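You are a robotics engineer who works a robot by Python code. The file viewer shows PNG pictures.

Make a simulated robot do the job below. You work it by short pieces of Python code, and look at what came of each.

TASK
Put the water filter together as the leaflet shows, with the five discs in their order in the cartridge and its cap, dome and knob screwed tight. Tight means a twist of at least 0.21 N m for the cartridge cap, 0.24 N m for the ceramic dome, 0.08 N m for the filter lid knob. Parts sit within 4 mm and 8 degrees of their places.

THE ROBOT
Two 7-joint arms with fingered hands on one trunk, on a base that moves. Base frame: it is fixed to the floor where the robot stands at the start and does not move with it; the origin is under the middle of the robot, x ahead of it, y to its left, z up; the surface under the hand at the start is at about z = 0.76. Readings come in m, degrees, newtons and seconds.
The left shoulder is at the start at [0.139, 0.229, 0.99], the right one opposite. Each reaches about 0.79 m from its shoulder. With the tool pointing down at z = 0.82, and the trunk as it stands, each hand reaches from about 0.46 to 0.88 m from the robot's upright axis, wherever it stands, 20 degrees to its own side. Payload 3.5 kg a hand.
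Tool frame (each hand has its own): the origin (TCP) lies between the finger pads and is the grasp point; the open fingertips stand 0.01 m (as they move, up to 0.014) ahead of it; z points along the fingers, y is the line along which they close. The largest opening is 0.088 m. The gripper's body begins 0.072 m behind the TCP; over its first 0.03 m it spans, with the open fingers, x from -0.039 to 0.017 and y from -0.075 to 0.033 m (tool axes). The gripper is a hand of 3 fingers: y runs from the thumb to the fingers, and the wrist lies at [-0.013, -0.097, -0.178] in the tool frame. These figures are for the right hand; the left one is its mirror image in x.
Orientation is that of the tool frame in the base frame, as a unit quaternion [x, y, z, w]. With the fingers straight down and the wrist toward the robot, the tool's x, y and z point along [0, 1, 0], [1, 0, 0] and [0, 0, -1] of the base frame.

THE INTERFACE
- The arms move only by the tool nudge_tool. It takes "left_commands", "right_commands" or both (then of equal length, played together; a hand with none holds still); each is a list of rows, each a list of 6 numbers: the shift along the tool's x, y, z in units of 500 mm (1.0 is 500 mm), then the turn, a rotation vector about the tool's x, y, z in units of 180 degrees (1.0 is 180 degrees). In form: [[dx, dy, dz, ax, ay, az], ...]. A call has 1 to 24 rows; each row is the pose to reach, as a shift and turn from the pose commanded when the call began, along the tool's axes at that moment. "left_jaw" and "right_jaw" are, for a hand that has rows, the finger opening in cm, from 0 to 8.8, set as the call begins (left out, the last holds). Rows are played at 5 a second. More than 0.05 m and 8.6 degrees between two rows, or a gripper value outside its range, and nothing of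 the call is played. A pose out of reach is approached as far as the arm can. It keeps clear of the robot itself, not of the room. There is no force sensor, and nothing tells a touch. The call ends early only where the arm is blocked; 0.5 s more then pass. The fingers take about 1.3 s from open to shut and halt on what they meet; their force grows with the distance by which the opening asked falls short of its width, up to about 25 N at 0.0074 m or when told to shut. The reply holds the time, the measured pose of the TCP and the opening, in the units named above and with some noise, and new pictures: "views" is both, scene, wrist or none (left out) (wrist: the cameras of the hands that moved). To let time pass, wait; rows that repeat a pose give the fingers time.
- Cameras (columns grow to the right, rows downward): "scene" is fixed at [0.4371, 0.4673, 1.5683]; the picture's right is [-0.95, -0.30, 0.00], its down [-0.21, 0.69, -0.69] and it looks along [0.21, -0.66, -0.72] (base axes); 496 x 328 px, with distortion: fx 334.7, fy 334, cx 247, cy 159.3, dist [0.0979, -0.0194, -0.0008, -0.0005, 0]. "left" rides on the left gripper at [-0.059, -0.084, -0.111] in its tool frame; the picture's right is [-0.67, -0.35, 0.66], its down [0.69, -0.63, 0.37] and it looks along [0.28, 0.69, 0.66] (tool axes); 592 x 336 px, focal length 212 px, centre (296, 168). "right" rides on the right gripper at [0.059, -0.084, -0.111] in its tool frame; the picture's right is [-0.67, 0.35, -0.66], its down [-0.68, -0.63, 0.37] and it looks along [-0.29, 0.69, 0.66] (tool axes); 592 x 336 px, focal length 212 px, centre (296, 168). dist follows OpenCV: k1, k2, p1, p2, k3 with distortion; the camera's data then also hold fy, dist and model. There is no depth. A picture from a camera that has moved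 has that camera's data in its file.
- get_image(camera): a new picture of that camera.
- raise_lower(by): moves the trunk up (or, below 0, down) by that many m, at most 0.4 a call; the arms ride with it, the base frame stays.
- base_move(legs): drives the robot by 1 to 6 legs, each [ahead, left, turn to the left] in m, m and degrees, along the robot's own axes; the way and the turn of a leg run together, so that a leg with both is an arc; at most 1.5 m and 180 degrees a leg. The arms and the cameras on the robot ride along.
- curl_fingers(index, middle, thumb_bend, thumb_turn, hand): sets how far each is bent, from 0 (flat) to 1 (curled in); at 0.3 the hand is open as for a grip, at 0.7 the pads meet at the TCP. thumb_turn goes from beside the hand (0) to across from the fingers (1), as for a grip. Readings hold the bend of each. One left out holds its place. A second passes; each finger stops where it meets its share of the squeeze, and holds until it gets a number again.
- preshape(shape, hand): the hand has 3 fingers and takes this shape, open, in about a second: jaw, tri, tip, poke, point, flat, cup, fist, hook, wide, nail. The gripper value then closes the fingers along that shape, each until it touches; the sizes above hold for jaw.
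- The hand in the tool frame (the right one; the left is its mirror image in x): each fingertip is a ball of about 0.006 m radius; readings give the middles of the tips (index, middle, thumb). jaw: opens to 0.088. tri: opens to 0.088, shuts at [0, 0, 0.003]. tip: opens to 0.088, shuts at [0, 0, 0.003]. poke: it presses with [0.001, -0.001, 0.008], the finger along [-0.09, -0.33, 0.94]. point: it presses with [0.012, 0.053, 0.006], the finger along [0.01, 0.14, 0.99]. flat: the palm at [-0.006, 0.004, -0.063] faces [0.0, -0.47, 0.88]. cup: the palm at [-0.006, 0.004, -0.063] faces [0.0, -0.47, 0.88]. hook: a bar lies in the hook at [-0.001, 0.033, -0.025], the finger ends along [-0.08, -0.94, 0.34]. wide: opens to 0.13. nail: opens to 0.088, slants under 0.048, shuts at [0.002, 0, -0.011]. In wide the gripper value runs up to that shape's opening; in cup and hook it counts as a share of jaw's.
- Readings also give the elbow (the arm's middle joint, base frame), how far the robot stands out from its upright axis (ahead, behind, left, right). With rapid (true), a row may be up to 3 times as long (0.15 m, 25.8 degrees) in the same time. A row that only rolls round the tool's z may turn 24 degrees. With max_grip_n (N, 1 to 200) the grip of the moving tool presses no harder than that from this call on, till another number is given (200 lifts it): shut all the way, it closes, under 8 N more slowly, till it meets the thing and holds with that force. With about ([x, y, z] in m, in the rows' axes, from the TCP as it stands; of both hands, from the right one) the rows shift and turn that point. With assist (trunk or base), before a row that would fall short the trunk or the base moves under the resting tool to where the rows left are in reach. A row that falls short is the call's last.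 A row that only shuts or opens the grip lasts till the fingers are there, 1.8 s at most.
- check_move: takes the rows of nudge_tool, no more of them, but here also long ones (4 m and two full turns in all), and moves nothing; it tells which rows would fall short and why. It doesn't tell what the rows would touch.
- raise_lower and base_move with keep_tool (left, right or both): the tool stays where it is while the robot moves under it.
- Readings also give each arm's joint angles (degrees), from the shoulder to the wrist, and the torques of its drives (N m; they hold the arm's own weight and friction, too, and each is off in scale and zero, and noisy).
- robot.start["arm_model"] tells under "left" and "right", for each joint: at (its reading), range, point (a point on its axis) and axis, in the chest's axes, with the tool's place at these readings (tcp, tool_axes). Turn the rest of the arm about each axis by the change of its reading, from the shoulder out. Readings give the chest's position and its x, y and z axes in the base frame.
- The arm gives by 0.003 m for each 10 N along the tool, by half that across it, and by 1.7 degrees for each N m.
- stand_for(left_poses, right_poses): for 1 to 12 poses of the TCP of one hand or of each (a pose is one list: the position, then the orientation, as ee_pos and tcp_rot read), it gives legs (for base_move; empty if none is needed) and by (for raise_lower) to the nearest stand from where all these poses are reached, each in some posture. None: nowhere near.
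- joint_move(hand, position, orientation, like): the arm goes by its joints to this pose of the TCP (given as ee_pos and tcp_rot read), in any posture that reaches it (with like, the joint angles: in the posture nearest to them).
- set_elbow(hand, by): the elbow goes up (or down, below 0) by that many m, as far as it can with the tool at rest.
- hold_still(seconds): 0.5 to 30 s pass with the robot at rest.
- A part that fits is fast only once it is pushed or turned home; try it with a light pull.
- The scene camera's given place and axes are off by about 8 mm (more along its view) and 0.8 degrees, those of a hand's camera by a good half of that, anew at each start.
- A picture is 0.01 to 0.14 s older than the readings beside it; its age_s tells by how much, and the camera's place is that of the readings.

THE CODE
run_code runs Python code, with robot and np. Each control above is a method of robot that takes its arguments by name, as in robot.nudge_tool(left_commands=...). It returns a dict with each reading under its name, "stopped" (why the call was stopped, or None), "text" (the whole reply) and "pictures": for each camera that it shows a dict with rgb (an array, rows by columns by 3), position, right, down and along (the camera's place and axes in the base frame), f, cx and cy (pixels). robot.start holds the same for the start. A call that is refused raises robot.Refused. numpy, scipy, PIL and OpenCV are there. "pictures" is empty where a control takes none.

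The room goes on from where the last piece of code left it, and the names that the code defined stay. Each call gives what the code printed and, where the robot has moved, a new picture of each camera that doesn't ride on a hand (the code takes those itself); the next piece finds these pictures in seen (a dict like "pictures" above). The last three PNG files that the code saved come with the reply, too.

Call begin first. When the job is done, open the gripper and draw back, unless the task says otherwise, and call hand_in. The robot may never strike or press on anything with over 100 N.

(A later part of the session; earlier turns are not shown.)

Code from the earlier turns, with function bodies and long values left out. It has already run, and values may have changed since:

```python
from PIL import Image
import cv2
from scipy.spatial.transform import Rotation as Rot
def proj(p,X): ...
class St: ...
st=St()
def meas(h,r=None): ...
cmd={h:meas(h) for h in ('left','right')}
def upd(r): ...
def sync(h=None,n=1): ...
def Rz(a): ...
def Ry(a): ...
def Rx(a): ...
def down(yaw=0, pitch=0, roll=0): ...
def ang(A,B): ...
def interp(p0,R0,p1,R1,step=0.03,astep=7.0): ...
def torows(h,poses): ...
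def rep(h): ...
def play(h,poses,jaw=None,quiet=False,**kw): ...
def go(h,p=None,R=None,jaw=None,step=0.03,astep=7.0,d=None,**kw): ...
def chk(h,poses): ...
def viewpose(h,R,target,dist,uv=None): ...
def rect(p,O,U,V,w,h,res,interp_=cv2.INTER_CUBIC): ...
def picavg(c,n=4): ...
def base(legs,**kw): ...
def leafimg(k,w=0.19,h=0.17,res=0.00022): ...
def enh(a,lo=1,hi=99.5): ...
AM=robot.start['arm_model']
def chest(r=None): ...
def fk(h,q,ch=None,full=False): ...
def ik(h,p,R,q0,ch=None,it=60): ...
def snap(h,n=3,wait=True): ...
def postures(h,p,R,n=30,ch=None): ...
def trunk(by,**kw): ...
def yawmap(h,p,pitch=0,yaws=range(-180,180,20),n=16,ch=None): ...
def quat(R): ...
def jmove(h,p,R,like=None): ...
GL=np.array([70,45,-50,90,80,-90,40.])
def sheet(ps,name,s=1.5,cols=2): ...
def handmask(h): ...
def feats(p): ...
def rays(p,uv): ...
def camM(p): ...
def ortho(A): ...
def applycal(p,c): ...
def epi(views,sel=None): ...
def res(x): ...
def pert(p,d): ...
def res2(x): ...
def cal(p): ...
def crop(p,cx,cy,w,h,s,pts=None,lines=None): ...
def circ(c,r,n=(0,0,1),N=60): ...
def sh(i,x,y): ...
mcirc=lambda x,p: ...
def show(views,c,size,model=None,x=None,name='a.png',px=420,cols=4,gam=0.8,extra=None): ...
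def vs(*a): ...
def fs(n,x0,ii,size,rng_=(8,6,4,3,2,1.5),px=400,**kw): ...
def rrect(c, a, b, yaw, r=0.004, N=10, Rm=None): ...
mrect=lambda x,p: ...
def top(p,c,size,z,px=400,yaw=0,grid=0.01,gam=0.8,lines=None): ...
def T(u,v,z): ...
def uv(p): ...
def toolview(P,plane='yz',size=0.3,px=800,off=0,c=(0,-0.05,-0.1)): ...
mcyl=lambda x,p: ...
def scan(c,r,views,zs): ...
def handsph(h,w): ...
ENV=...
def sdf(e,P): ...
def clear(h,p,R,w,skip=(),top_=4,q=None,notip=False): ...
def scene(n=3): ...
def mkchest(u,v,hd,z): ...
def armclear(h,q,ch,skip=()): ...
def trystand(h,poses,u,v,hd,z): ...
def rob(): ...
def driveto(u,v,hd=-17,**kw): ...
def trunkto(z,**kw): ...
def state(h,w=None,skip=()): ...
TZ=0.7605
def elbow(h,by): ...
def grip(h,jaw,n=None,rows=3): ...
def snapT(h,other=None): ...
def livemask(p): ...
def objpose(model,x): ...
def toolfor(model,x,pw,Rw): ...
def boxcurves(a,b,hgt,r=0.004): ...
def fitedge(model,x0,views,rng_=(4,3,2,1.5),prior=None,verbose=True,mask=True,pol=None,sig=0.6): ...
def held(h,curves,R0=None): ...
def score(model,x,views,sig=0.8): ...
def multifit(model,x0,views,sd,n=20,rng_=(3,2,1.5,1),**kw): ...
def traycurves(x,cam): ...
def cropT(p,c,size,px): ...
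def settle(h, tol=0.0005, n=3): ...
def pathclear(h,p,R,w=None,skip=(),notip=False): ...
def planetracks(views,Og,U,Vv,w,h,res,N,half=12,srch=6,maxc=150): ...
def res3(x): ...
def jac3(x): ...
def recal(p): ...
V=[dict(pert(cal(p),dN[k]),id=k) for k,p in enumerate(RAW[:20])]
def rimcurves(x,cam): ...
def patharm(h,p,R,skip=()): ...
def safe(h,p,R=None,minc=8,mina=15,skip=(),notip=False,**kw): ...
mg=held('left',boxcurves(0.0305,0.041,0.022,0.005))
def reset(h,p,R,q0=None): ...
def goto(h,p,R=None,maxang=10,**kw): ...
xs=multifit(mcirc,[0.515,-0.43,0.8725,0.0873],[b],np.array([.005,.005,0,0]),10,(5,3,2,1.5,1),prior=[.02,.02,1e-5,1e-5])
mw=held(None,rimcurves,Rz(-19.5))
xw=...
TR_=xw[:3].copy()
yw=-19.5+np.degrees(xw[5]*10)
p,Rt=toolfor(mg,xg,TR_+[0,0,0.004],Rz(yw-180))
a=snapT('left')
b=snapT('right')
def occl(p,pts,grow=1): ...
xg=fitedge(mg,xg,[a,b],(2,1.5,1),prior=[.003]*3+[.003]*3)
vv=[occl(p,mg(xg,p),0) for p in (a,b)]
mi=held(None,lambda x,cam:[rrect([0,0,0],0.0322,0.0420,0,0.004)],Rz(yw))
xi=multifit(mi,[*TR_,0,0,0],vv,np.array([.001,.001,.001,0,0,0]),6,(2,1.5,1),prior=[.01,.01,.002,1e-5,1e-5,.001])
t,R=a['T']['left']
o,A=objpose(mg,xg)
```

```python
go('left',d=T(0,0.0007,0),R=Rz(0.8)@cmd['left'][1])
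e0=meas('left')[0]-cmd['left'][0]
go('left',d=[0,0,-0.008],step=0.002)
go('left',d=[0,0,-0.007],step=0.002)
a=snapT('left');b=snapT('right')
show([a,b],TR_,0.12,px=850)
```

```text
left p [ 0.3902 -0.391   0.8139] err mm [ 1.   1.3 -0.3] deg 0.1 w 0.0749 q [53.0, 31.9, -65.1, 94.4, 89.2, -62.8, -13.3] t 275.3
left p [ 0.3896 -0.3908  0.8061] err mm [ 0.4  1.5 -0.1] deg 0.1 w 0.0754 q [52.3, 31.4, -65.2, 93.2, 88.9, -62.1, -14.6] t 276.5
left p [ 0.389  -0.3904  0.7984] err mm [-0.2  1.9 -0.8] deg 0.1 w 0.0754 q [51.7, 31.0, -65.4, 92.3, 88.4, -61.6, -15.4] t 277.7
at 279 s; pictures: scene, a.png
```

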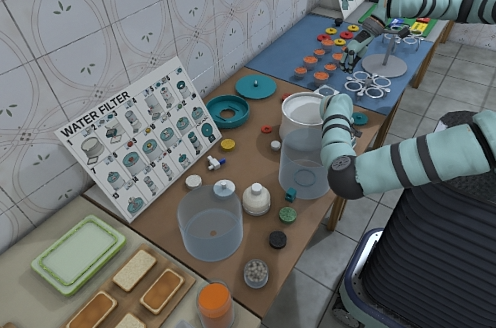

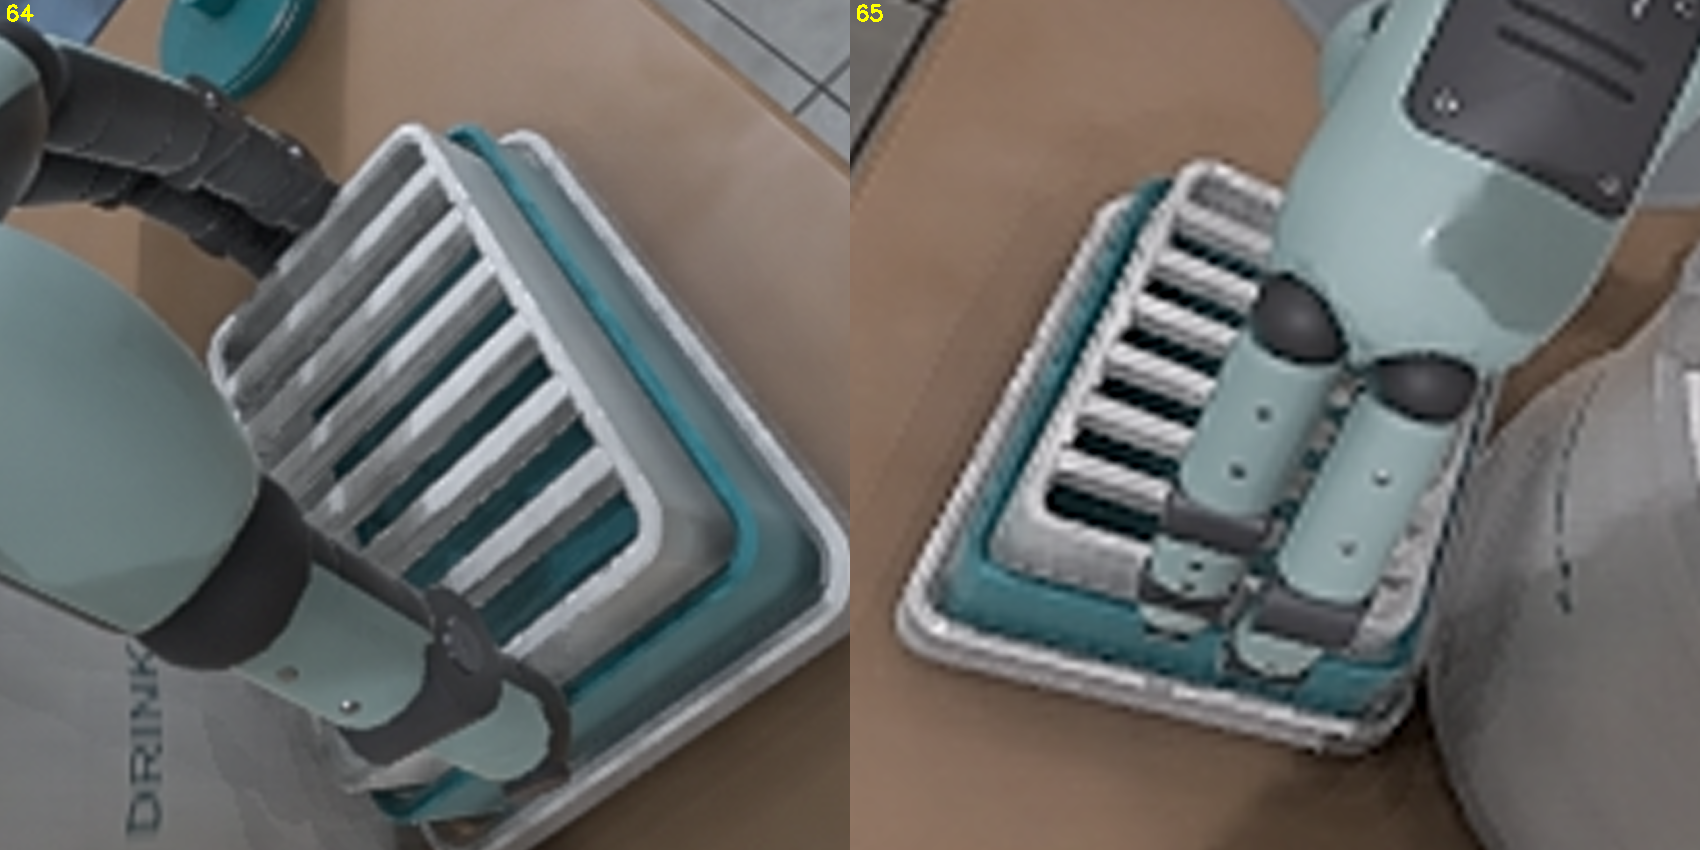

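```python
go('left',d=[0,0,-0.002],step=0.002)
grip('left',9.6,rows=5)
go('left',d=T(-0.003,0,0.03),step=0.01)
go('left',d=T(-0.01,0.01,0.08))
a=snapT('left');b=snapT('right')
show([a,b],TR_,0.12,px=850,extra=[rrect([TR_[0],TR_[1],0.791],0.0305,0.041,yw,0.005)])
```

```text
left p [ 0.3896 -0.3919  0.7989] err mm [0.4 0.4 1.7] deg 0.3 w 0.0749 q [51.7, 30.7, -65.4, 91.9, 88.5, -61.4, -15.9] t 279.2
left p [ 0.3888 -0.3922  0.7959] err mm [-0.4  0.1 -1.3] deg 0.2 w 0.0971 q [51.6, 30.7, -65.4, 91.9, 88.4, -61.4, -15.8] t 281.5
   tips [[-0.005, 0.0529, 0.0006], [0.009, 0.0535, 0.0016], [0.0004, -0.0533, -0.001]] bend [0.29, 0.27, 0.17, 0.98]
left p [ 0.3871 -0.39    0.8263] err mm [ 0.8  1.4 -0.9] deg 0.2 w 0.0971 q [53.2, 32.7, -63.9, 96.9, 89.5, -64.9, -10.8] t 282.7
left p [ 0.3809 -0.3785  0.908 ] err mm [1.2 0.4 0.8] deg 0.2 w 0.0971 q [60.3, 39.5, -61.7, 108.5, 96.4, -70.4, 0.0] t 283.8
at 285 s; pictures: scene, a.png
```

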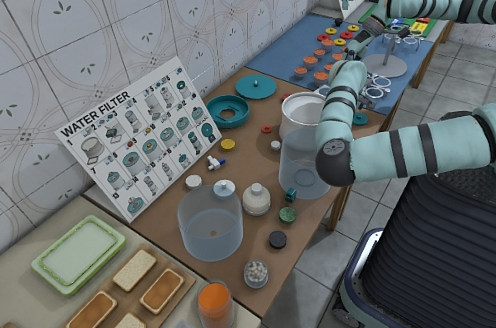

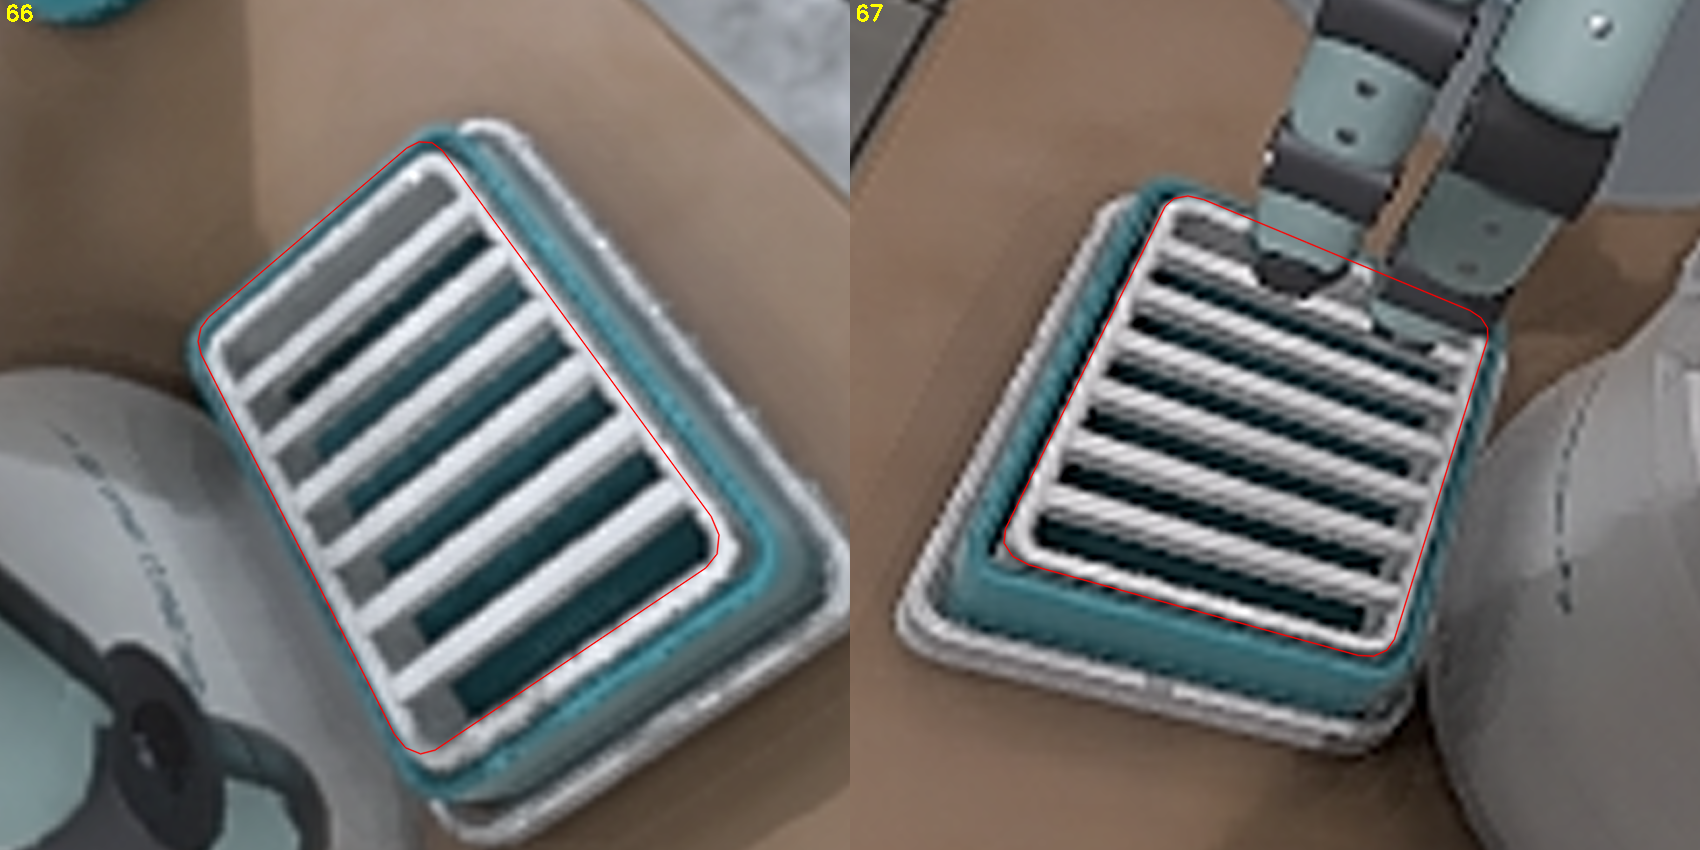

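```python
safe('left',T(0.50,-0.12,1.05),down(-90),jaw=0)
upd(robot.preshape(shape='jaw',hand='left')); grip('left',0)
SC_=np.array([0.5126,-0.433,0.868]); NT=SC_+Rz(160)@np.array([0.085,0,0])
vsn=[]
R=down(20,5); p=viewpose('right',R,SC_+T(-0.03,0,0),0.27,(160,168))
if safe('right',p,R): vsn.append(snapT('right'))
safe('right',T(0.55,-0.5,1.1),down(30))
R=down(-65,5); p=viewpose('left',R,SC_+T(-0.03,0,0),0.28,(430,168))
if safe('left',p,R): vsn.append(snapT('left'))
SK=np.array([0.495,-0.135,0.78])
for y,pi,dd in [(-100,20,0.3),(-60,0,0.33)]:
    R=down(y,pi); p=viewpose('left',R,SK,dd,(450,200))
    if safe('left',[p[0],p[1],1.05],R) and safe('left',p,R): vsn.append(snapT('left')); go('left',[p[0],p[1],1.05])
sheet(vsn,'a.png')
```

```text
left p [ 0.444  -0.2597  1.0494] err mm [ 0.9  1.2 -0.6] deg 0.2 w 0.0301 q [65.8, 69.0, -48.8, 120.4, 116.9, -72.5, 10.3] t 287.4
left p [ 0.4439 -0.2597  1.0493] err mm [ 0.8  1.2 -0.7] deg 0.2 w 0.0 q [65.8, 69.0, -48.8, 120.4, 116.9, -72.5, 10.3] t 292.4
   tips [[-0.0045, 0.0021, 0.003], [0.009, 0.0001, 0.0022], [0.0007, -0.0028, 0.0017]] bend [0.71, 0.72, 0.71, 1.0]
right p [ 0.4819 -0.5231  0.9994] err mm [ 0.1 -0.1  0.3] deg 0.1 w 0.0 q [57.3, 49.7, -42.6, 107.3, 79.4, -78.4, 45.9] t 294.6
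right p [ 0.3811 -0.6402  1.101 ] err mm [ 1.3 -1.2  1. ] deg 0.2 w 0.0 q [53.3, 77.4, -27.3, 112.5, 118.7, -84.1, 22.9] t 296.9
left p [ 0.5504 -0.3495  1.0092] err mm [-0.1 -0.5 -0.4] deg 0.3 w 0.0 q [69.2, 50.4, -55.0, 99.3, 88.4, -66.3, 31.8] t 298.5
left p [ 0.5876 -0.0901  1.0496] err mm [ 0.6  0.9 -0.4] deg 0.6 w 0.0 q [47.3, 68.8, -25.3, 72.7, 160.5, -102.3, -42.5] t 301.4
left p [ 0.5874 -0.0908  0.9466] err mm [ 0.4  0.2 -0.4] deg 0.3 w 0.0 q [39.1, 58.7, -21.5, 66.6, 150.8, -101.1, -52.2] t 302.8
left p [ 0.5863 -0.0903  1.0497] err mm [-0.7  0.7 -0.3] deg 0.4 w 0.0 q [45.9, 66.4, -21.0, 72.5, 158.1, -105.0, -39.6] t 304.5
left p [ 0.5651 -0.0869  1.0492] err mm [-0.4 -0.5 -0.8] deg 0.3 w 0.0 q [41.0, 84.1, -26.6, 104.8, 119.1, -72.0, 4.6] t 306.3
left p [ 0.5671 -0.0863  0.9859] err mm [ 1.6  0.1 -0.1] deg 0.1 w 0.0 q [35.1, 79.7, -28.3, 104.0, 111.3, -65.8, 0.8] t 307.2
left p [ 0.5657 -0.0864  1.0502] err mm [0.2 0.  0.2] deg 0.2 w 0.0 q [41.5, 84.2, -27.0, 104.6, 119.3, -72.5, 4.8] t 308.7
at 309 s; pictures: scene, a.png
```

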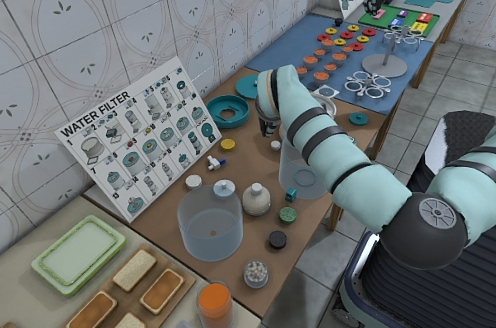

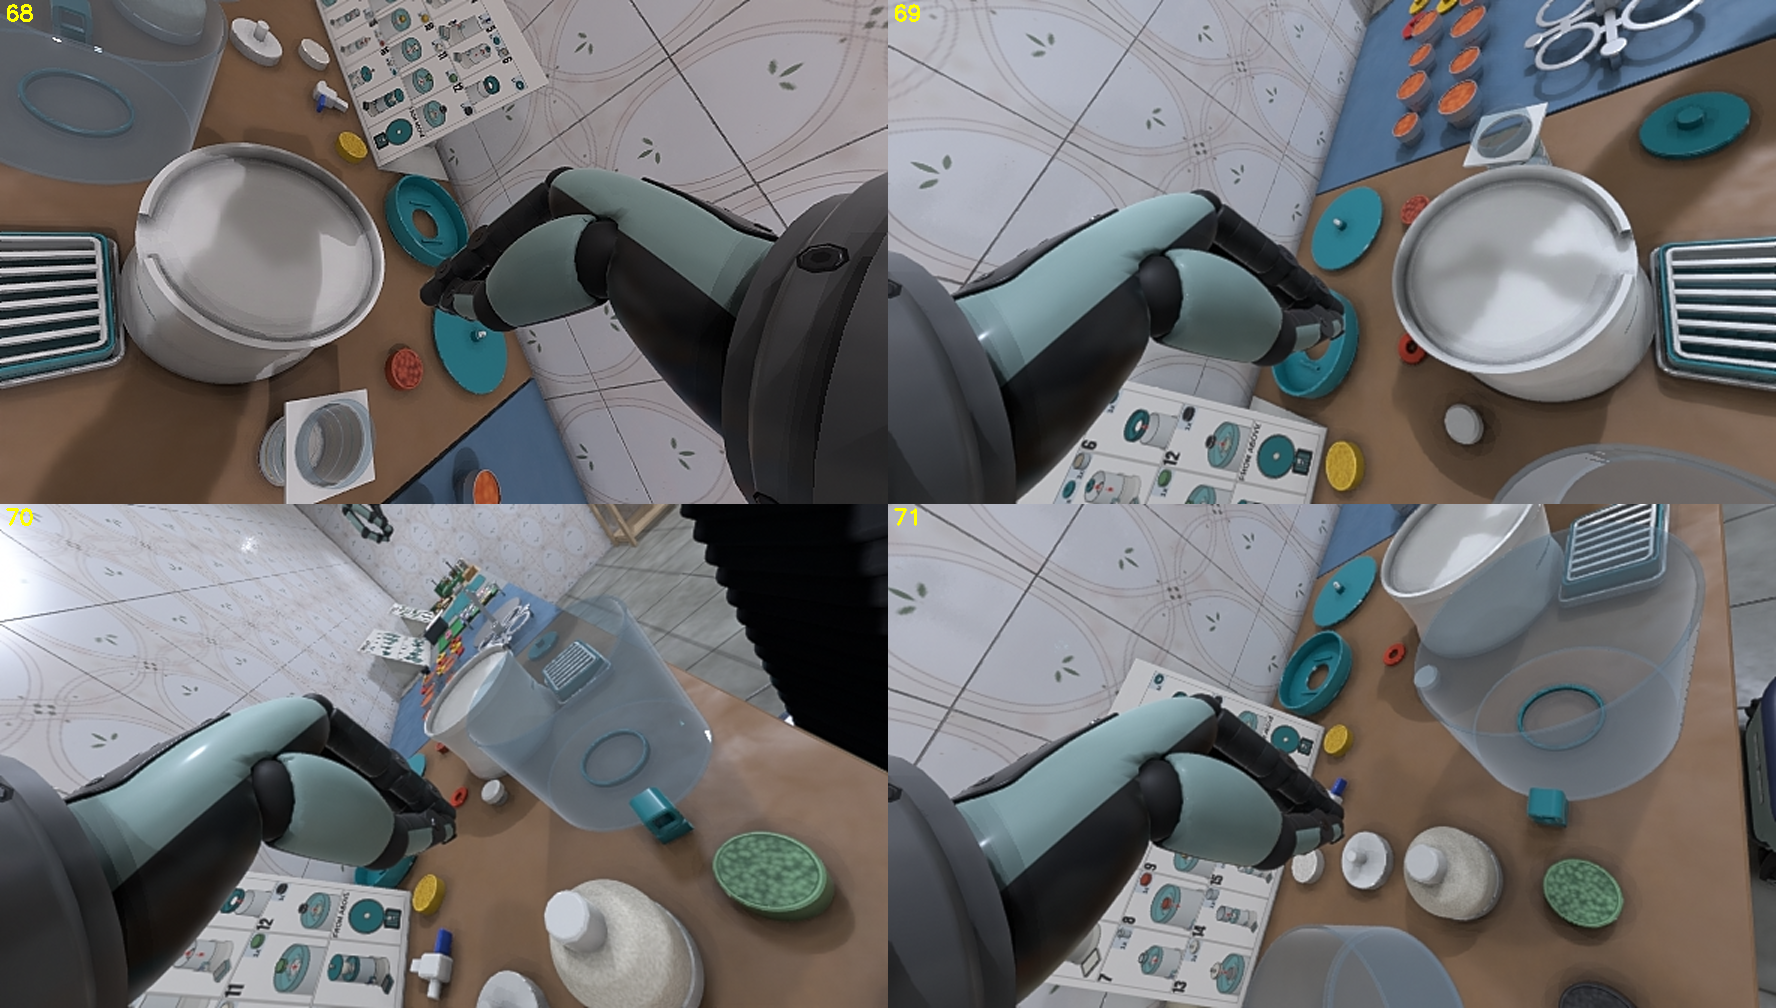

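```python
xs=fitedge(mcirc,[0.5126,-0.433,0.8725,0.0873],vsn[:2],(2,1.5,1)); SC_=xs[:3].copy()
NT=SC_+Rz(160)@np.array([0.08,0,0])
r1=[top(p,NT,0.06,z,px=400,yaw=-20,grid=0.005,lines=[circ(SC_,0.087),circ(SC_,0.082)]) for z in (0.8725,0.861) for p in vsn[:2]]
LC_=np.array([0.4755,-0.2244,TZ]); SK=LC_+Rz(78)@np.array([0.09,0,0])
r2=[top(p,SK,0.06,0.790,px=400,yaw=78,grid=0.005) for p in (vsn[2],vsn[3],V[12],V[10])]
def plane(p,c,U,Vv,size,px=400,grid=0.005,gam=0.7):
    im=rect(p,np.array(c)-size/2*(U+Vv),U,Vv,size*1.00001,size*1.00001,size/px); im=np.ascontiguousarray((255*(im/255.)**gam).astype(np.uint8))
    if grid:
        n=int(size/2/grid)
        for i in range(-n,n+1):
            for j in range(-n,n+1): cv2.circle(im,(int(px/2+i*grid/size*px),int(px/2+j*grid/size*px)),2 if i==0 and j==0 else 1,(255,0,0) if (i==0 or j==0) else (255,255,0),-1)
    cv2.putText(im,str(p.get('id','')),(5,20),0,0.7,(255,255,0),2); return im
DZ=np.array([0,0,-1.])
r3=[plane(p,LC_+Rz(78)@np.array([0.1,0,0.016]),Rz(78)@np.array([0,1.,0]),DZ,0.06) for p in (vsn[2],vsn[3],V[12],V[11])]
Image.fromarray(np.vstack([np.hstack(r) for r in (r1,r2,r3)])).save('a.png')
```

```text
fit [ 0.5113 -0.4324  0.873   0.0865] [(59, 0.24), (56, 0.25)]
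at 309 s; pictures: a.png
```

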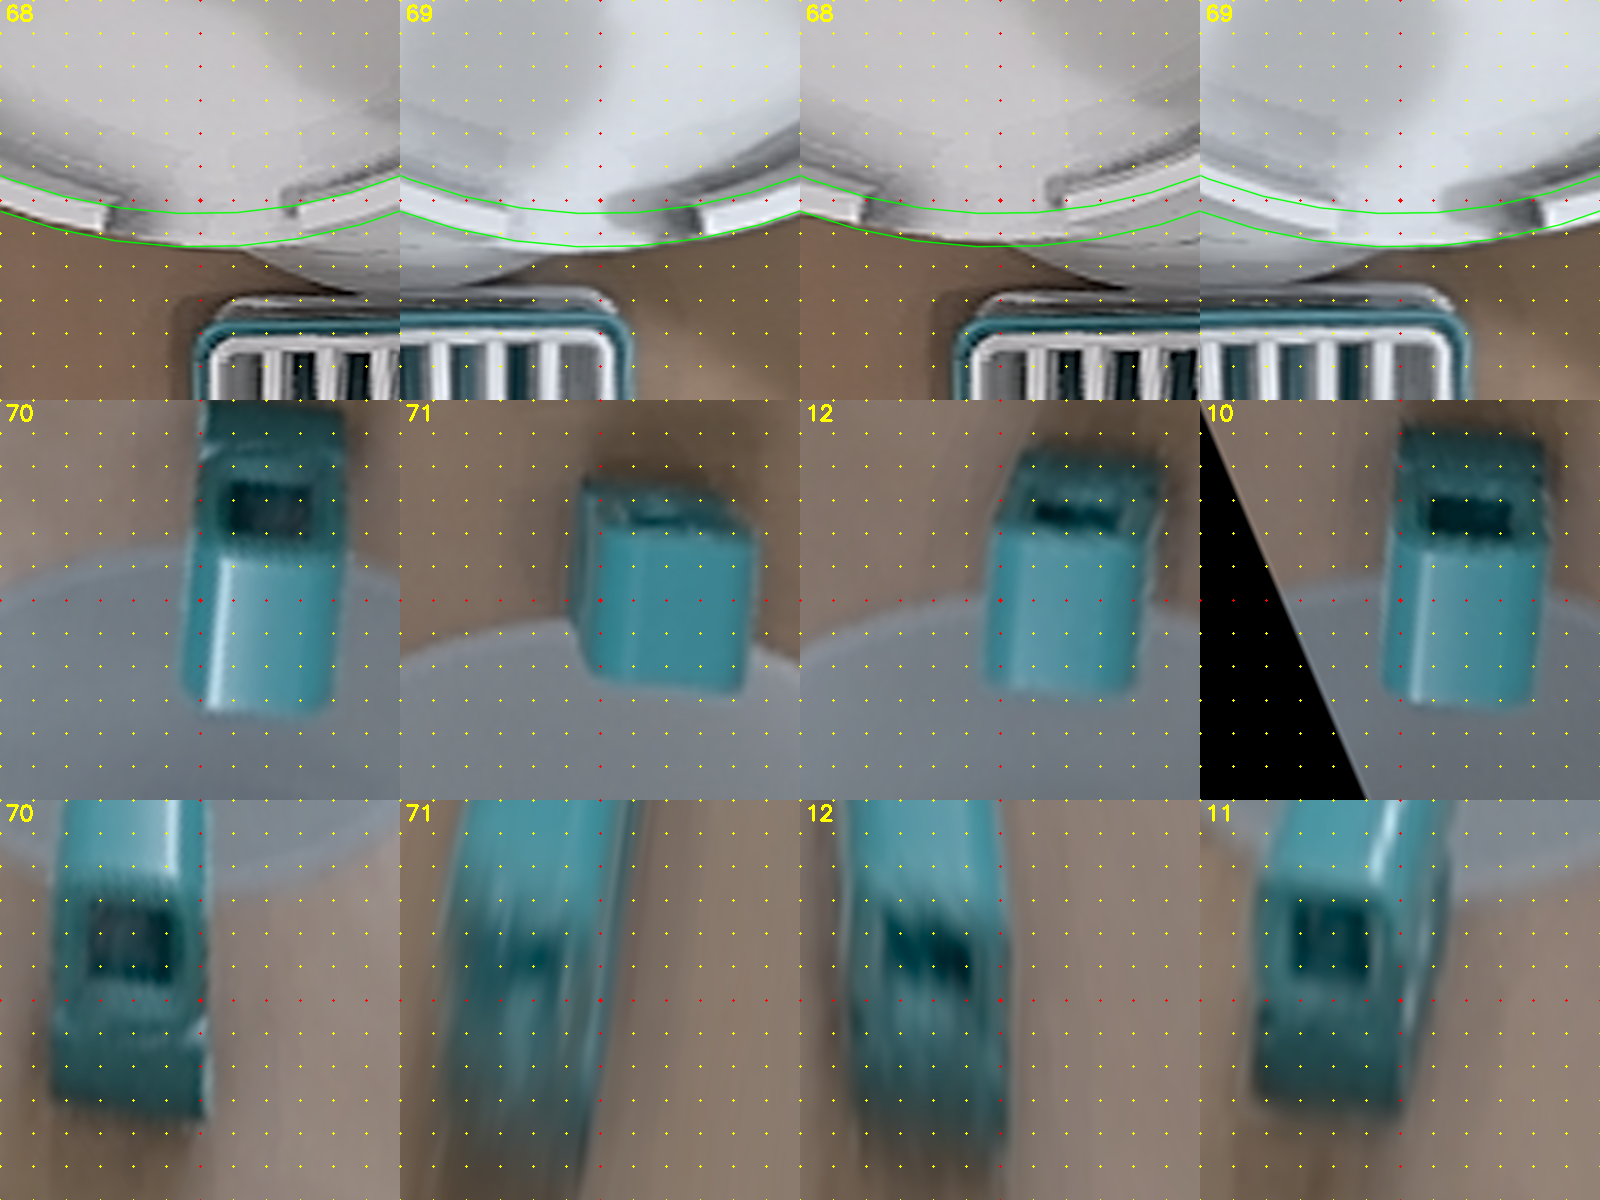

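```python
ENV['stand']=('cyl',SC_[:2],0.089,TZ,0.873)
LC_=np.array([0.4755,-0.2244,TZ]); LH=0.143
def rimpose(c,a,z,r=0.0785): return np.array([c[0],c[1],0])+Rz(a)@np.array([r,0,0])+[0,0,z],down(a+180)
def margins(h,poses,u,v,hd,z):
    ch=mkchest(u,v,hd,z); q=GL.copy(); rg=np.array(AM[h]['range']); out=[]
    for p,R in poses:
        q,e=ik(h,np.array(p),R,q,ch); out.append((int(np.minimum(q-rg[:,0],rg[:,1]-q).min()) if e<1e-3 else -int(e*1000),int(q[3])))
    return out
for stn in [(0.1,-0.17,-17,1.19),(0.1,-0.17,-17,1.28),(0.14,-0.17,-17,1.28)]:
  for a0 in (20,30,40):
    for h,o in (('left',0),('right',180)):
        ps=[rimpose(LC_,73+o,1.0),rimpose(LC_,a0+o,0.95),rimpose(LC_,a0+o,0.885),rimpose(LC_,a0+o,1.02),rimpose(SC_,a0+44+o,1.02),rimpose(SC_,a0+88+o,1.02),rimpose(SC_,a0+88+o,0.985),rimpose(SC_,a0+88+o,1.05)]
        print(stn,a0,h,margins(h,ps,*stn))
```

```text
(0.1, -0.17, -17, 1.19) 20 left [(32, 111), (11, 69), (21, 63), (1, 71), (37, 67), (40, 103), (40, 103), (40, 103)]
(0.1, -0.17, -17, 1.19) 20 right [(39, 104), (18, 125), (23, 120), (16, 127), (40, 92), (12, 43), (18, 42), (7, 42)]
(0.1, -0.17, -17, 1.19) 30 left [(32, 111), (16, 76), (25, 71), (6, 78), (46, 78), (36, 107), (37, 106), (36, 107)]
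(0.1, -0.17, -17, 1.19) 30 right [(39, 104), (19, 124), (24, 119), (17, 126), (31, 83), (7, 18), (9, 11), (4, 6)]
(0.1, -0.17, -17, 1.19) 40 left [(32, 111), (21, 84), (29, 79), (12, 86), (54, 88), (34, 109), (35, 108), (34, 109)]
(0.1, -0.17, -17, 1.19) 40 right [(39, 104), (22, 121), (27, 116), (20, 123), (24, 73), (-13, 10), (-20, 6), (-14, 21)]
(0.1, -0.17, -17, 1.28) 20 left [(37, 106), (23, 59), (32, 46), (14, 66), (45, 62), (43, 100), (46, 97), (42, 101)]
(0.1, -0.17, -17, 1.28) 20 right [(44, 99), (27, 116), (35, 108), (21, 122), (48, 89), (24, 34), (25, 27), (21, 38)]
(0.1, -0.17, -17, 1.28) 30 left [(37, 106), (26, 67), (34, 57), (18, 74), (50, 74), (40, 103), (42, 101), (38, 105)]
(0.1, -0.17, -17, 1.28) 30 right [(44, 99), (27, 116), (36, 107), (21, 122), (40, 80), (-8, 17), (-16, 20), (-3, 10)]
(0.1, -0.17, -17, 1.28) 40 left [(37, 106), (31, 76), (37, 66), (23, 82), (53, 84), (38, 105), (41, 102), (37, 106)]
(0.1, -0.17, -17, 1.28) 40 right [(44, 99), (30, 113), (38, 105), (24, 119), (32, 69), (-24, 9), (-28, 9), (-24, 2)]
(0.14, -0.17, -17, 1.28) 20 left [(27, 116), (24, 74), (33, 65), (15, 81), (48, 77), (34, 109), (37, 106), (33, 110)]
(0.14, -0.17, -17, 1.28) 20 right [(35, 108), (21, 122), (29, 114), (14, 129), (43, 100), (23, 59), (28, 55), (19, 61)]
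(0.14, -0.17, -17, 1.28) 30 left [(27, 116), (28, 81), (35, 72), (20, 87), (54, 87), (31, 112), (34, 109), (30, 113)]
(0.14, -0.17, -17, 1.28) 30 right [(35, 108), (21, 122), (29, 114), (14, 129), (42, 92), (18, 47), (23, 43), (14, 50)]
(0.14, -0.17, -17, 1.28) 40 left [(27, 116), (33, 88), (39, 79), (25, 94), (48, 95), (30, 113), (33, 110), (28, 115)]
(0.14, -0.17, -17, 1.28) 40 right [(35, 108), (23, 120), (31, 112), (16, 127), (34, 83), (13, 33), (20, 24), (9, 37)]
at 309 s; pictures: none, as the robot has not moved
```

```python
def play2(PLs,PRs,jl=None,jr=None,quiet=False,**kw):
    assert len(PLs)==len(PRs); ok=True
    for i in range(0,len(PLs),24):
        a={'left_commands':torows('left',PLs[i:i+24]),'right_commands':torows('right',PRs[i:i+24])}
        if i==0:
            if jl is not None: a['left_jaw']=float(jl)
            if jr is not None: a['right_jaw']=float(jr)
        r=upd(robot.nudge_tool(**a,**kw))
        for h,P in (('left',PLs),('right',PRs)): cmd[h]=(P[i:i+24][-1][0].copy(),P[i:i+24][-1][1].copy())
        if r['stopped']:
            print('STOPPED',r['stopped']); ok=False
            for h in cmd: rep(h); cmd[h]=meas(h)
            return False
    if not quiet: rep('left');rep('right')
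    return ok
def chk2(PLs,PRs):
    k=np.unique(np.linspace(0,len(PLs)-1,min(len(PLs),20)).round().astype(int))
    return robot.check_move(left_commands=torows('left',[PLs[i] for i in k]),right_commands=torows('right',[PRs[i] for i in k]))['text']
def rigid(c,d,yaw=0,n=None,step=0.015,astep=4,tilt=None):
    # both hands as one body: turn about the point c, and shift by d
    rv=np.radians([0,0,yaw]) if tilt is None else np.radians(np.array(tilt)+[0,0,yaw])
    n=n or int(max(1,np.ceil(np.linalg.norm(d)/step),np.ceil(np.degrees(np.linalg.norm(rv))/astep))); out=[]
    for h in ('left','right'):
        p,R=cmd[h]; out.append([(np.array(c)+np.array(d)*i/n+Rot.from_rotvec(rv*i/n).apply(p-c),Rot.from_rotvec(rv*i/n).as_matrix()@R) for i in range(1,n+1)])
    return out
def move2(c,d,yaw=0,**kw):
    A,B=rigid(c,d,yaw,**kw); t=chk2(A,B)
    if not t.startswith('every row'): print(t); return False
    return play2(A,B)
trunkto(1.28); driveto(0.135,-0.17)
reset('left',T(0.62,0.08,1.13),down(-110))
pl,Rl=rimpose(LC_,28,0.95); pr_,Rr=rimpose(LC_,208,0.95)
safe('left',pl+[0,0,0.05],Rl,jaw=3.5) and safe('left',pl,Rl)
safe('right',pr_+[0,0,0.08],Rr,jaw=3.5) and safe('right',pr_,Rr)
state('left');state('right')
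a=snapT('left');b=snapT('right')
m2=lambda x,p:[circ(x[:3],x[3],N=120)]
xl=fitedge(m2,[*LC_[:2],0.9035,0.080],[a,b],(3,2,1.5,1))
sheet([dict(id=p['id'],rgb=crop(p,296,168,592,336,1,lines=m2(xl,p))) for p in (a,b)],'a.png')
```

```text
None [-0.0106, -0.2565, 1.2781] [[0.9551, -0.2947, -0.0308], [0.2949, 0.9555, -0.0002], [0.0295, -0.0089, 0.9995]] [-0.354, 0.1]
left p [ 0.5666 -0.0858  1.1315] err mm [ 0.2 -0.1  0. ] deg 0.0 w 0.0 q [44.3, 80.6, -32.4, 100.3, 118.9, -73.8, 4.0] t 311.3
right p [ 0.3808 -0.6395  1.1829] err mm [ 0.8 -0.5  0.1] deg 0.0 w 0.0 q [58.1, 77.9, -38.5, 108.5, 119.0, -78.5, 18.5] t 311.3
None [0.0801, -0.1991, -17.1] [0.522, 0.262, 0.586, 0.566]
robot [  0.135  -0.167 -17.2  ]
[  59.   60.  -39.   82.  144. -106.  -28.] 1.4295160489388407e-06
left p [ 0.617  -0.106   1.1297] err mm [ 0.7 -1.2 -0.3] deg 0.3 w 0.0 q [58.5, 61.0, -37.8, 83.0, 143.9, -105.6, -27.8] t 315.9
left p [ 0.5457 -0.1885  1.0001] err mm [ 0.9 -1.   0.1] deg 0.4 w 0.0348 q [56.0, 40.2, -47.3, 77.9, 142.1, -119.3, -50.9] t 318.2
left p [ 0.5441 -0.1863  0.9496] err mm [-0.7  1.2 -0.4] deg 0.2 w 0.0348 q [51.7, 36.4, -46.7, 73.1, 135.3, -117.0, -57.3] t 319.0
right p [ 0.4062 -0.2605  1.0308] err mm [0.  0.8 0.8] deg 0.4 w 0.0349 q [62.4, 31.2, -68.8, 126.6, 66.6, -95.1, 85.9] t 321.9
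right p [ 0.4064 -0.2623  0.9508] err mm [ 0.2 -1.   0.8] deg 0.3 w 0.0349 q [52.9, 29.4, -74.5, 119.4, 51.3, -84.9, 78.5] t 323.6
clear [(41, 'lower', 'tip'), (113, 'dome', 'tip'), (151, 'stand', 'tip'), (167, 'upper', 'tip')] arm (203, 'lower') elbow [0.408  0.1921 1.1457] chest z 1.2791
clear [(42, 'lower', 'tip'), (120, 'stand', 'tip'), (181, 'table', 'tip'), (211, 'dome', 'tip')] arm (219, 'lower') elbow [ 0.4063 -0.4937  1.1221] chest z 1.2791
fit [ 0.4779 -0.2255  0.9052  0.0804] [(50, 0.35), (50, 0.28)]
at 325 s; pictures: scene, a.png
```

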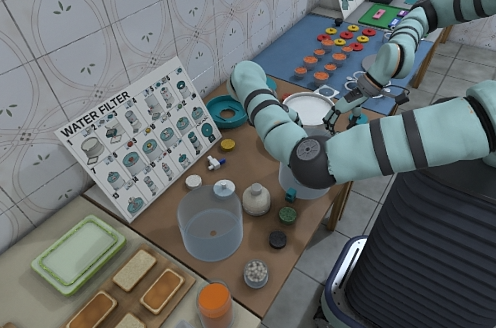

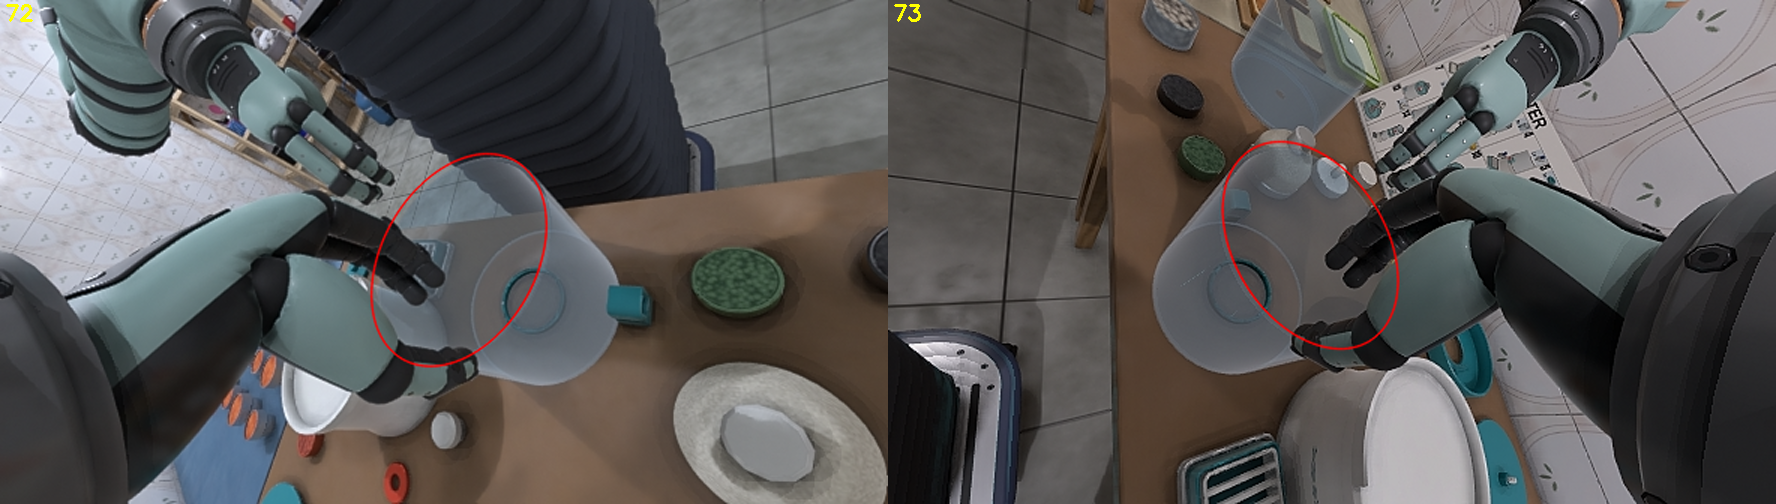

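```python
for p in (a,b,vsn[2],vsn[3],V[0],V[12]):
    print(p['id'],fitedge(mcirc,[0.4985,-0.0723,0.777,0.0235],[p],(3,2,1.5,1),prior=[.01,.01,1e-6,1e-6],verbose=False)[:2], fitedge(mcirc,[0.4755,-0.2244,0.7605,0.080],[p],(3,2,1.5,1),prior=[.01,.01,1e-6,1e-6],verbose=False)[:2])
show([a,b],[0.4755,-0.2244,0.77],0.2,mcirc,np.array([0.4755,-0.2244,0.7605,0.080]),px=800,extra=[circ([0.4985,-0.0723,0.777],0.0235),circ([0.4755,-0.2244,0.768],0.033)])
```

```text
72 [ 0.4992 -0.0715] [ 0.4767 -0.2249]
73 [ 0.4997 -0.0727] [ 0.4775 -0.226 ]
70 [ 0.4986 -0.0724] [ 0.4763 -0.2271]
71 [ 0.4996 -0.0729] [ 0.478  -0.2264]
0 [ 0.4986 -0.072 ] [ 0.4759 -0.2265]
12 [ 0.4988 -0.0721] [ 0.4762 -0.2258]
at 325 s; pictures: a.png
```

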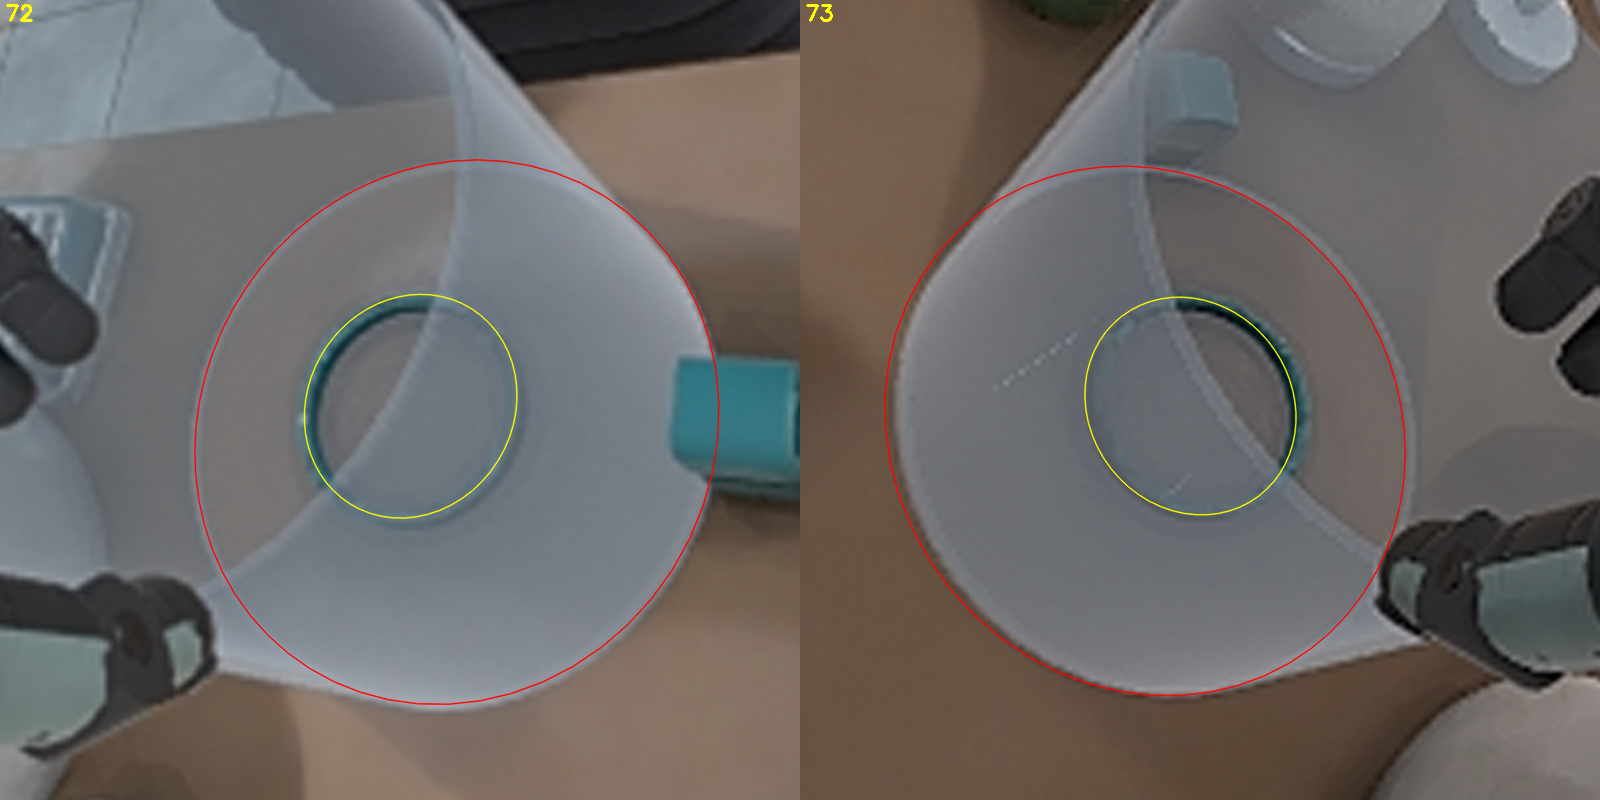

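```python
LC_=np.array([0.4772,-0.2254,TZ])
def both(pl,Rl,pr,Rr,step=0.015,astep=4,**kw):
    n=max(len(interp(*cmd['left'],pl,Rl,step,astep)),len(interp(*cmd['right'],pr,Rr,step,astep)))
    def f(h,p,R):
        p0,R0=cmd[h]; rv=Rot.from_matrix(R0.T@R).as_rotvec()
        return [(p0+(p-p0)*i/n,R0@Rot.from_rotvec(rv*i/n).as_matrix()) for i in range(1,n+1)]
    return play2(f('left',pl,Rl),f('right',pr,Rr),**kw)
both(*rimpose(LC_,28,0.886,0.0788),*rimpose(LC_,208,0.886,0.0788),step=0.012)
play2([cmd['left']]*3,[cmd['right']]*3,1.2,1.2,quiet=True,max_grip_n=200)
play2([cmd['left']]*5,[cmd['right']]*5,0,0)
print(st.r['left_fingertips'],st.r['right_fingertips'])
a0=snapT('left');b0=snapT('right')
move2(LC_,[0,0,0.015],step=0.004)
a=snapT('left');b=snapT('right')
print(st.r['left_fingertips'],st.r['right_fingertips'])
sheet([a0,b0,a,b],'a.png')
```

```text
left p [ 0.5467 -0.1867  0.8848] err mm [-0.1  1.7 -1.2] deg 0.3 w 0.0348 q [48.3, 29.9, -45.9, 61.9, 126.7, -113.4, -68.2] t 326.8
right p [ 0.4089 -0.2623  0.8863] err mm [1.3 0.1 0.3] deg 0.4 w 0.0349 q [47.0, 27.7, -78.3, 110.9, 40.6, -74.5, 73.1] t 326.8
left p [ 0.5473 -0.1884  0.8863] err mm [0.5 0.  0.3] deg 0.3 w 0.0 q [48.3, 29.8, -45.9, 62.0, 126.8, -113.4, -68.0] t 330.5
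right p [ 0.4093 -0.2619  0.886 ] err mm [1.7 0.5 0. ] deg 0.3 w 0.0001 q [47.0, 27.7, -78.3, 110.9, 40.5, -74.4, 73.1] t 330.5
[[-0.0055, 0.0051, 0.0039], [0.0069, 0.0058, 0.0033], [0.0, -0.0043, 0.002]] [[0.0044, 0.0036, 0.0029], [-0.0118, 0.0044, 0.0032], [0.0, -0.0063, 0.0023]]
left p [ 0.5476 -0.1884  0.9005] err mm [ 0.8  0.  -0.5] deg 0.4 w 0.0 q [49.0, 31.4, -46.1, 64.8, 128.8, -114.3, -65.4] t 332.8
right p [ 0.4092 -0.2633  0.8995] err mm [ 1.6 -0.9 -1.5] deg 0.4 w 0.0001 q [47.9, 28.2, -77.3, 113.0, 42.6, -76.8, 74.0] t 332.8
[[-0.0047, 0.0041, 0.0044], [0.0073, 0.0062, 0.0021], [-0.001, -0.004, 0.001]] [[0.005, 0.0036, 0.0037], [-0.0086, 0.0053, 0.0043], [0.0004, -0.0062, 0.0019]]
at 334 s; pictures: scene, a.png
```

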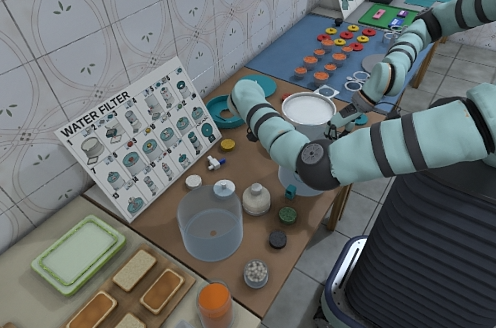

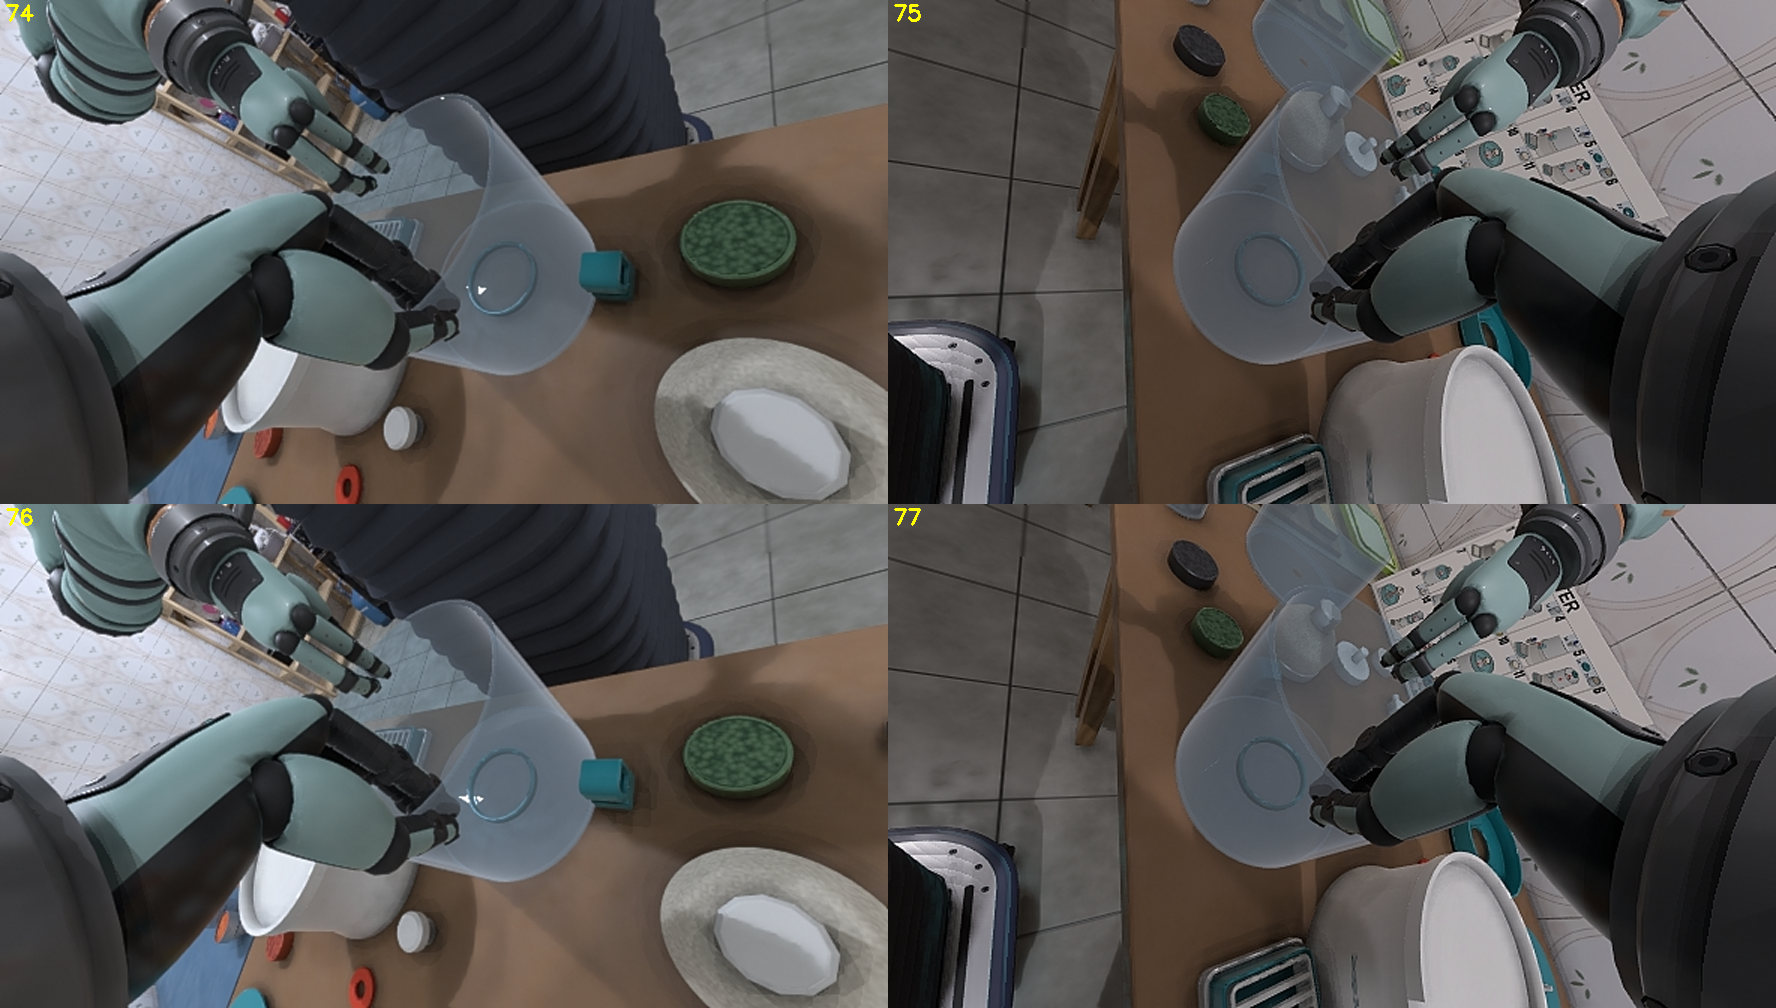

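```python
def mid(): return (cmd['left'][0]+cmd['right'][0])/2
ok=move2(mid(),[0,0,0.125],yaw=20,step=0.012)
a=snapT('left');b=snapT('right')
def tankcurves(x,cam): return [circ([0,0,0],0.080,N=100),circ([0,0,x[6]],0.080,N=100)]
mk=held(None,tankcurves)
m_=mid(); xk=fitedge(mk,[m_[0],m_[1],m_[2]-0.1255,0,0,0,0.144],[a,b],(3,2,1.5,1),prior=[.01]*6+[.002]); print(m_-xk[:3],np.degrees(xk[3:6]*10))
if ok and xk[2]>0.89:
    ok=move2(mid(),np.r_[(SC_-mid())[:2],0],yaw=67.5,step=0.012,astep=3.5)
    a=snapT('left');b=snapT('right')
    m_=mid(); xk=fitedge(mk,[m_[0],m_[1],m_[2]-0.1255,0,0,0,0.144],[a,b],(3,2,1.5,1),prior=[.01]*6+[.002]); print(m_-xk[:3],np.degrees(xk[3:6]*10))
sheet([dict(id=p['id'],rgb=crop(p,296,168,592,336,1.5,lines=mk(xk,p)+[circ(SC_,0.0868)])) for p in (a,b)],'a.png',1)
```

```text
left p [ 0.5291 -0.1672  1.0255] err mm [-0.8 -0.4 -0.5] deg 0.4 w 0.0 q [49.2, 49.9, -41.6, 93.9, 135.3, -104.1, -37.5] t 336.5
right p [ 0.4263 -0.2836  1.026 ] err mm [1.8 0.4 0. ] deg 0.2 w 0.0001 q [66.9, 40.1, -71.3, 120.4, 73.6, -68.6, 50.1] t 336.5
fit [ 0.4786 -0.2277  0.9022 -0.0017 -0.0017 -0.0028  0.1429] [(90, 0.36), (90, 0.29)]
[-0.0014  0.0023  0.1238] [-1.0024 -0.9813 -1.6058]
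left p [ 0.4782 -0.3637  1.026 ] err mm [ 0.9 -2.4  0. ] deg 0.4 w 0.0 q [55.7, 27.4, -54.1, 107.6, 69.7, -88.2, 57.0] t 341.9
right p [ 0.5469 -0.5046  1.0256] err mm [ 1.7 -1.1 -0.4] deg 0.1 w 0.0001 q [76.0, 28.7, -62.1, 36.3, 154.4, -123.0, -68.1] t 341.9
fit [ 0.5136 -0.4345  0.9006 -0.0007 -0.0022 -0.0002  0.1436] [(92, 0.25), (80, 0.31)]
[-0.0024  0.0021  0.1254] [-0.3902 -1.2624 -0.1245]
at 343 s; pictures: scene, a.png
```

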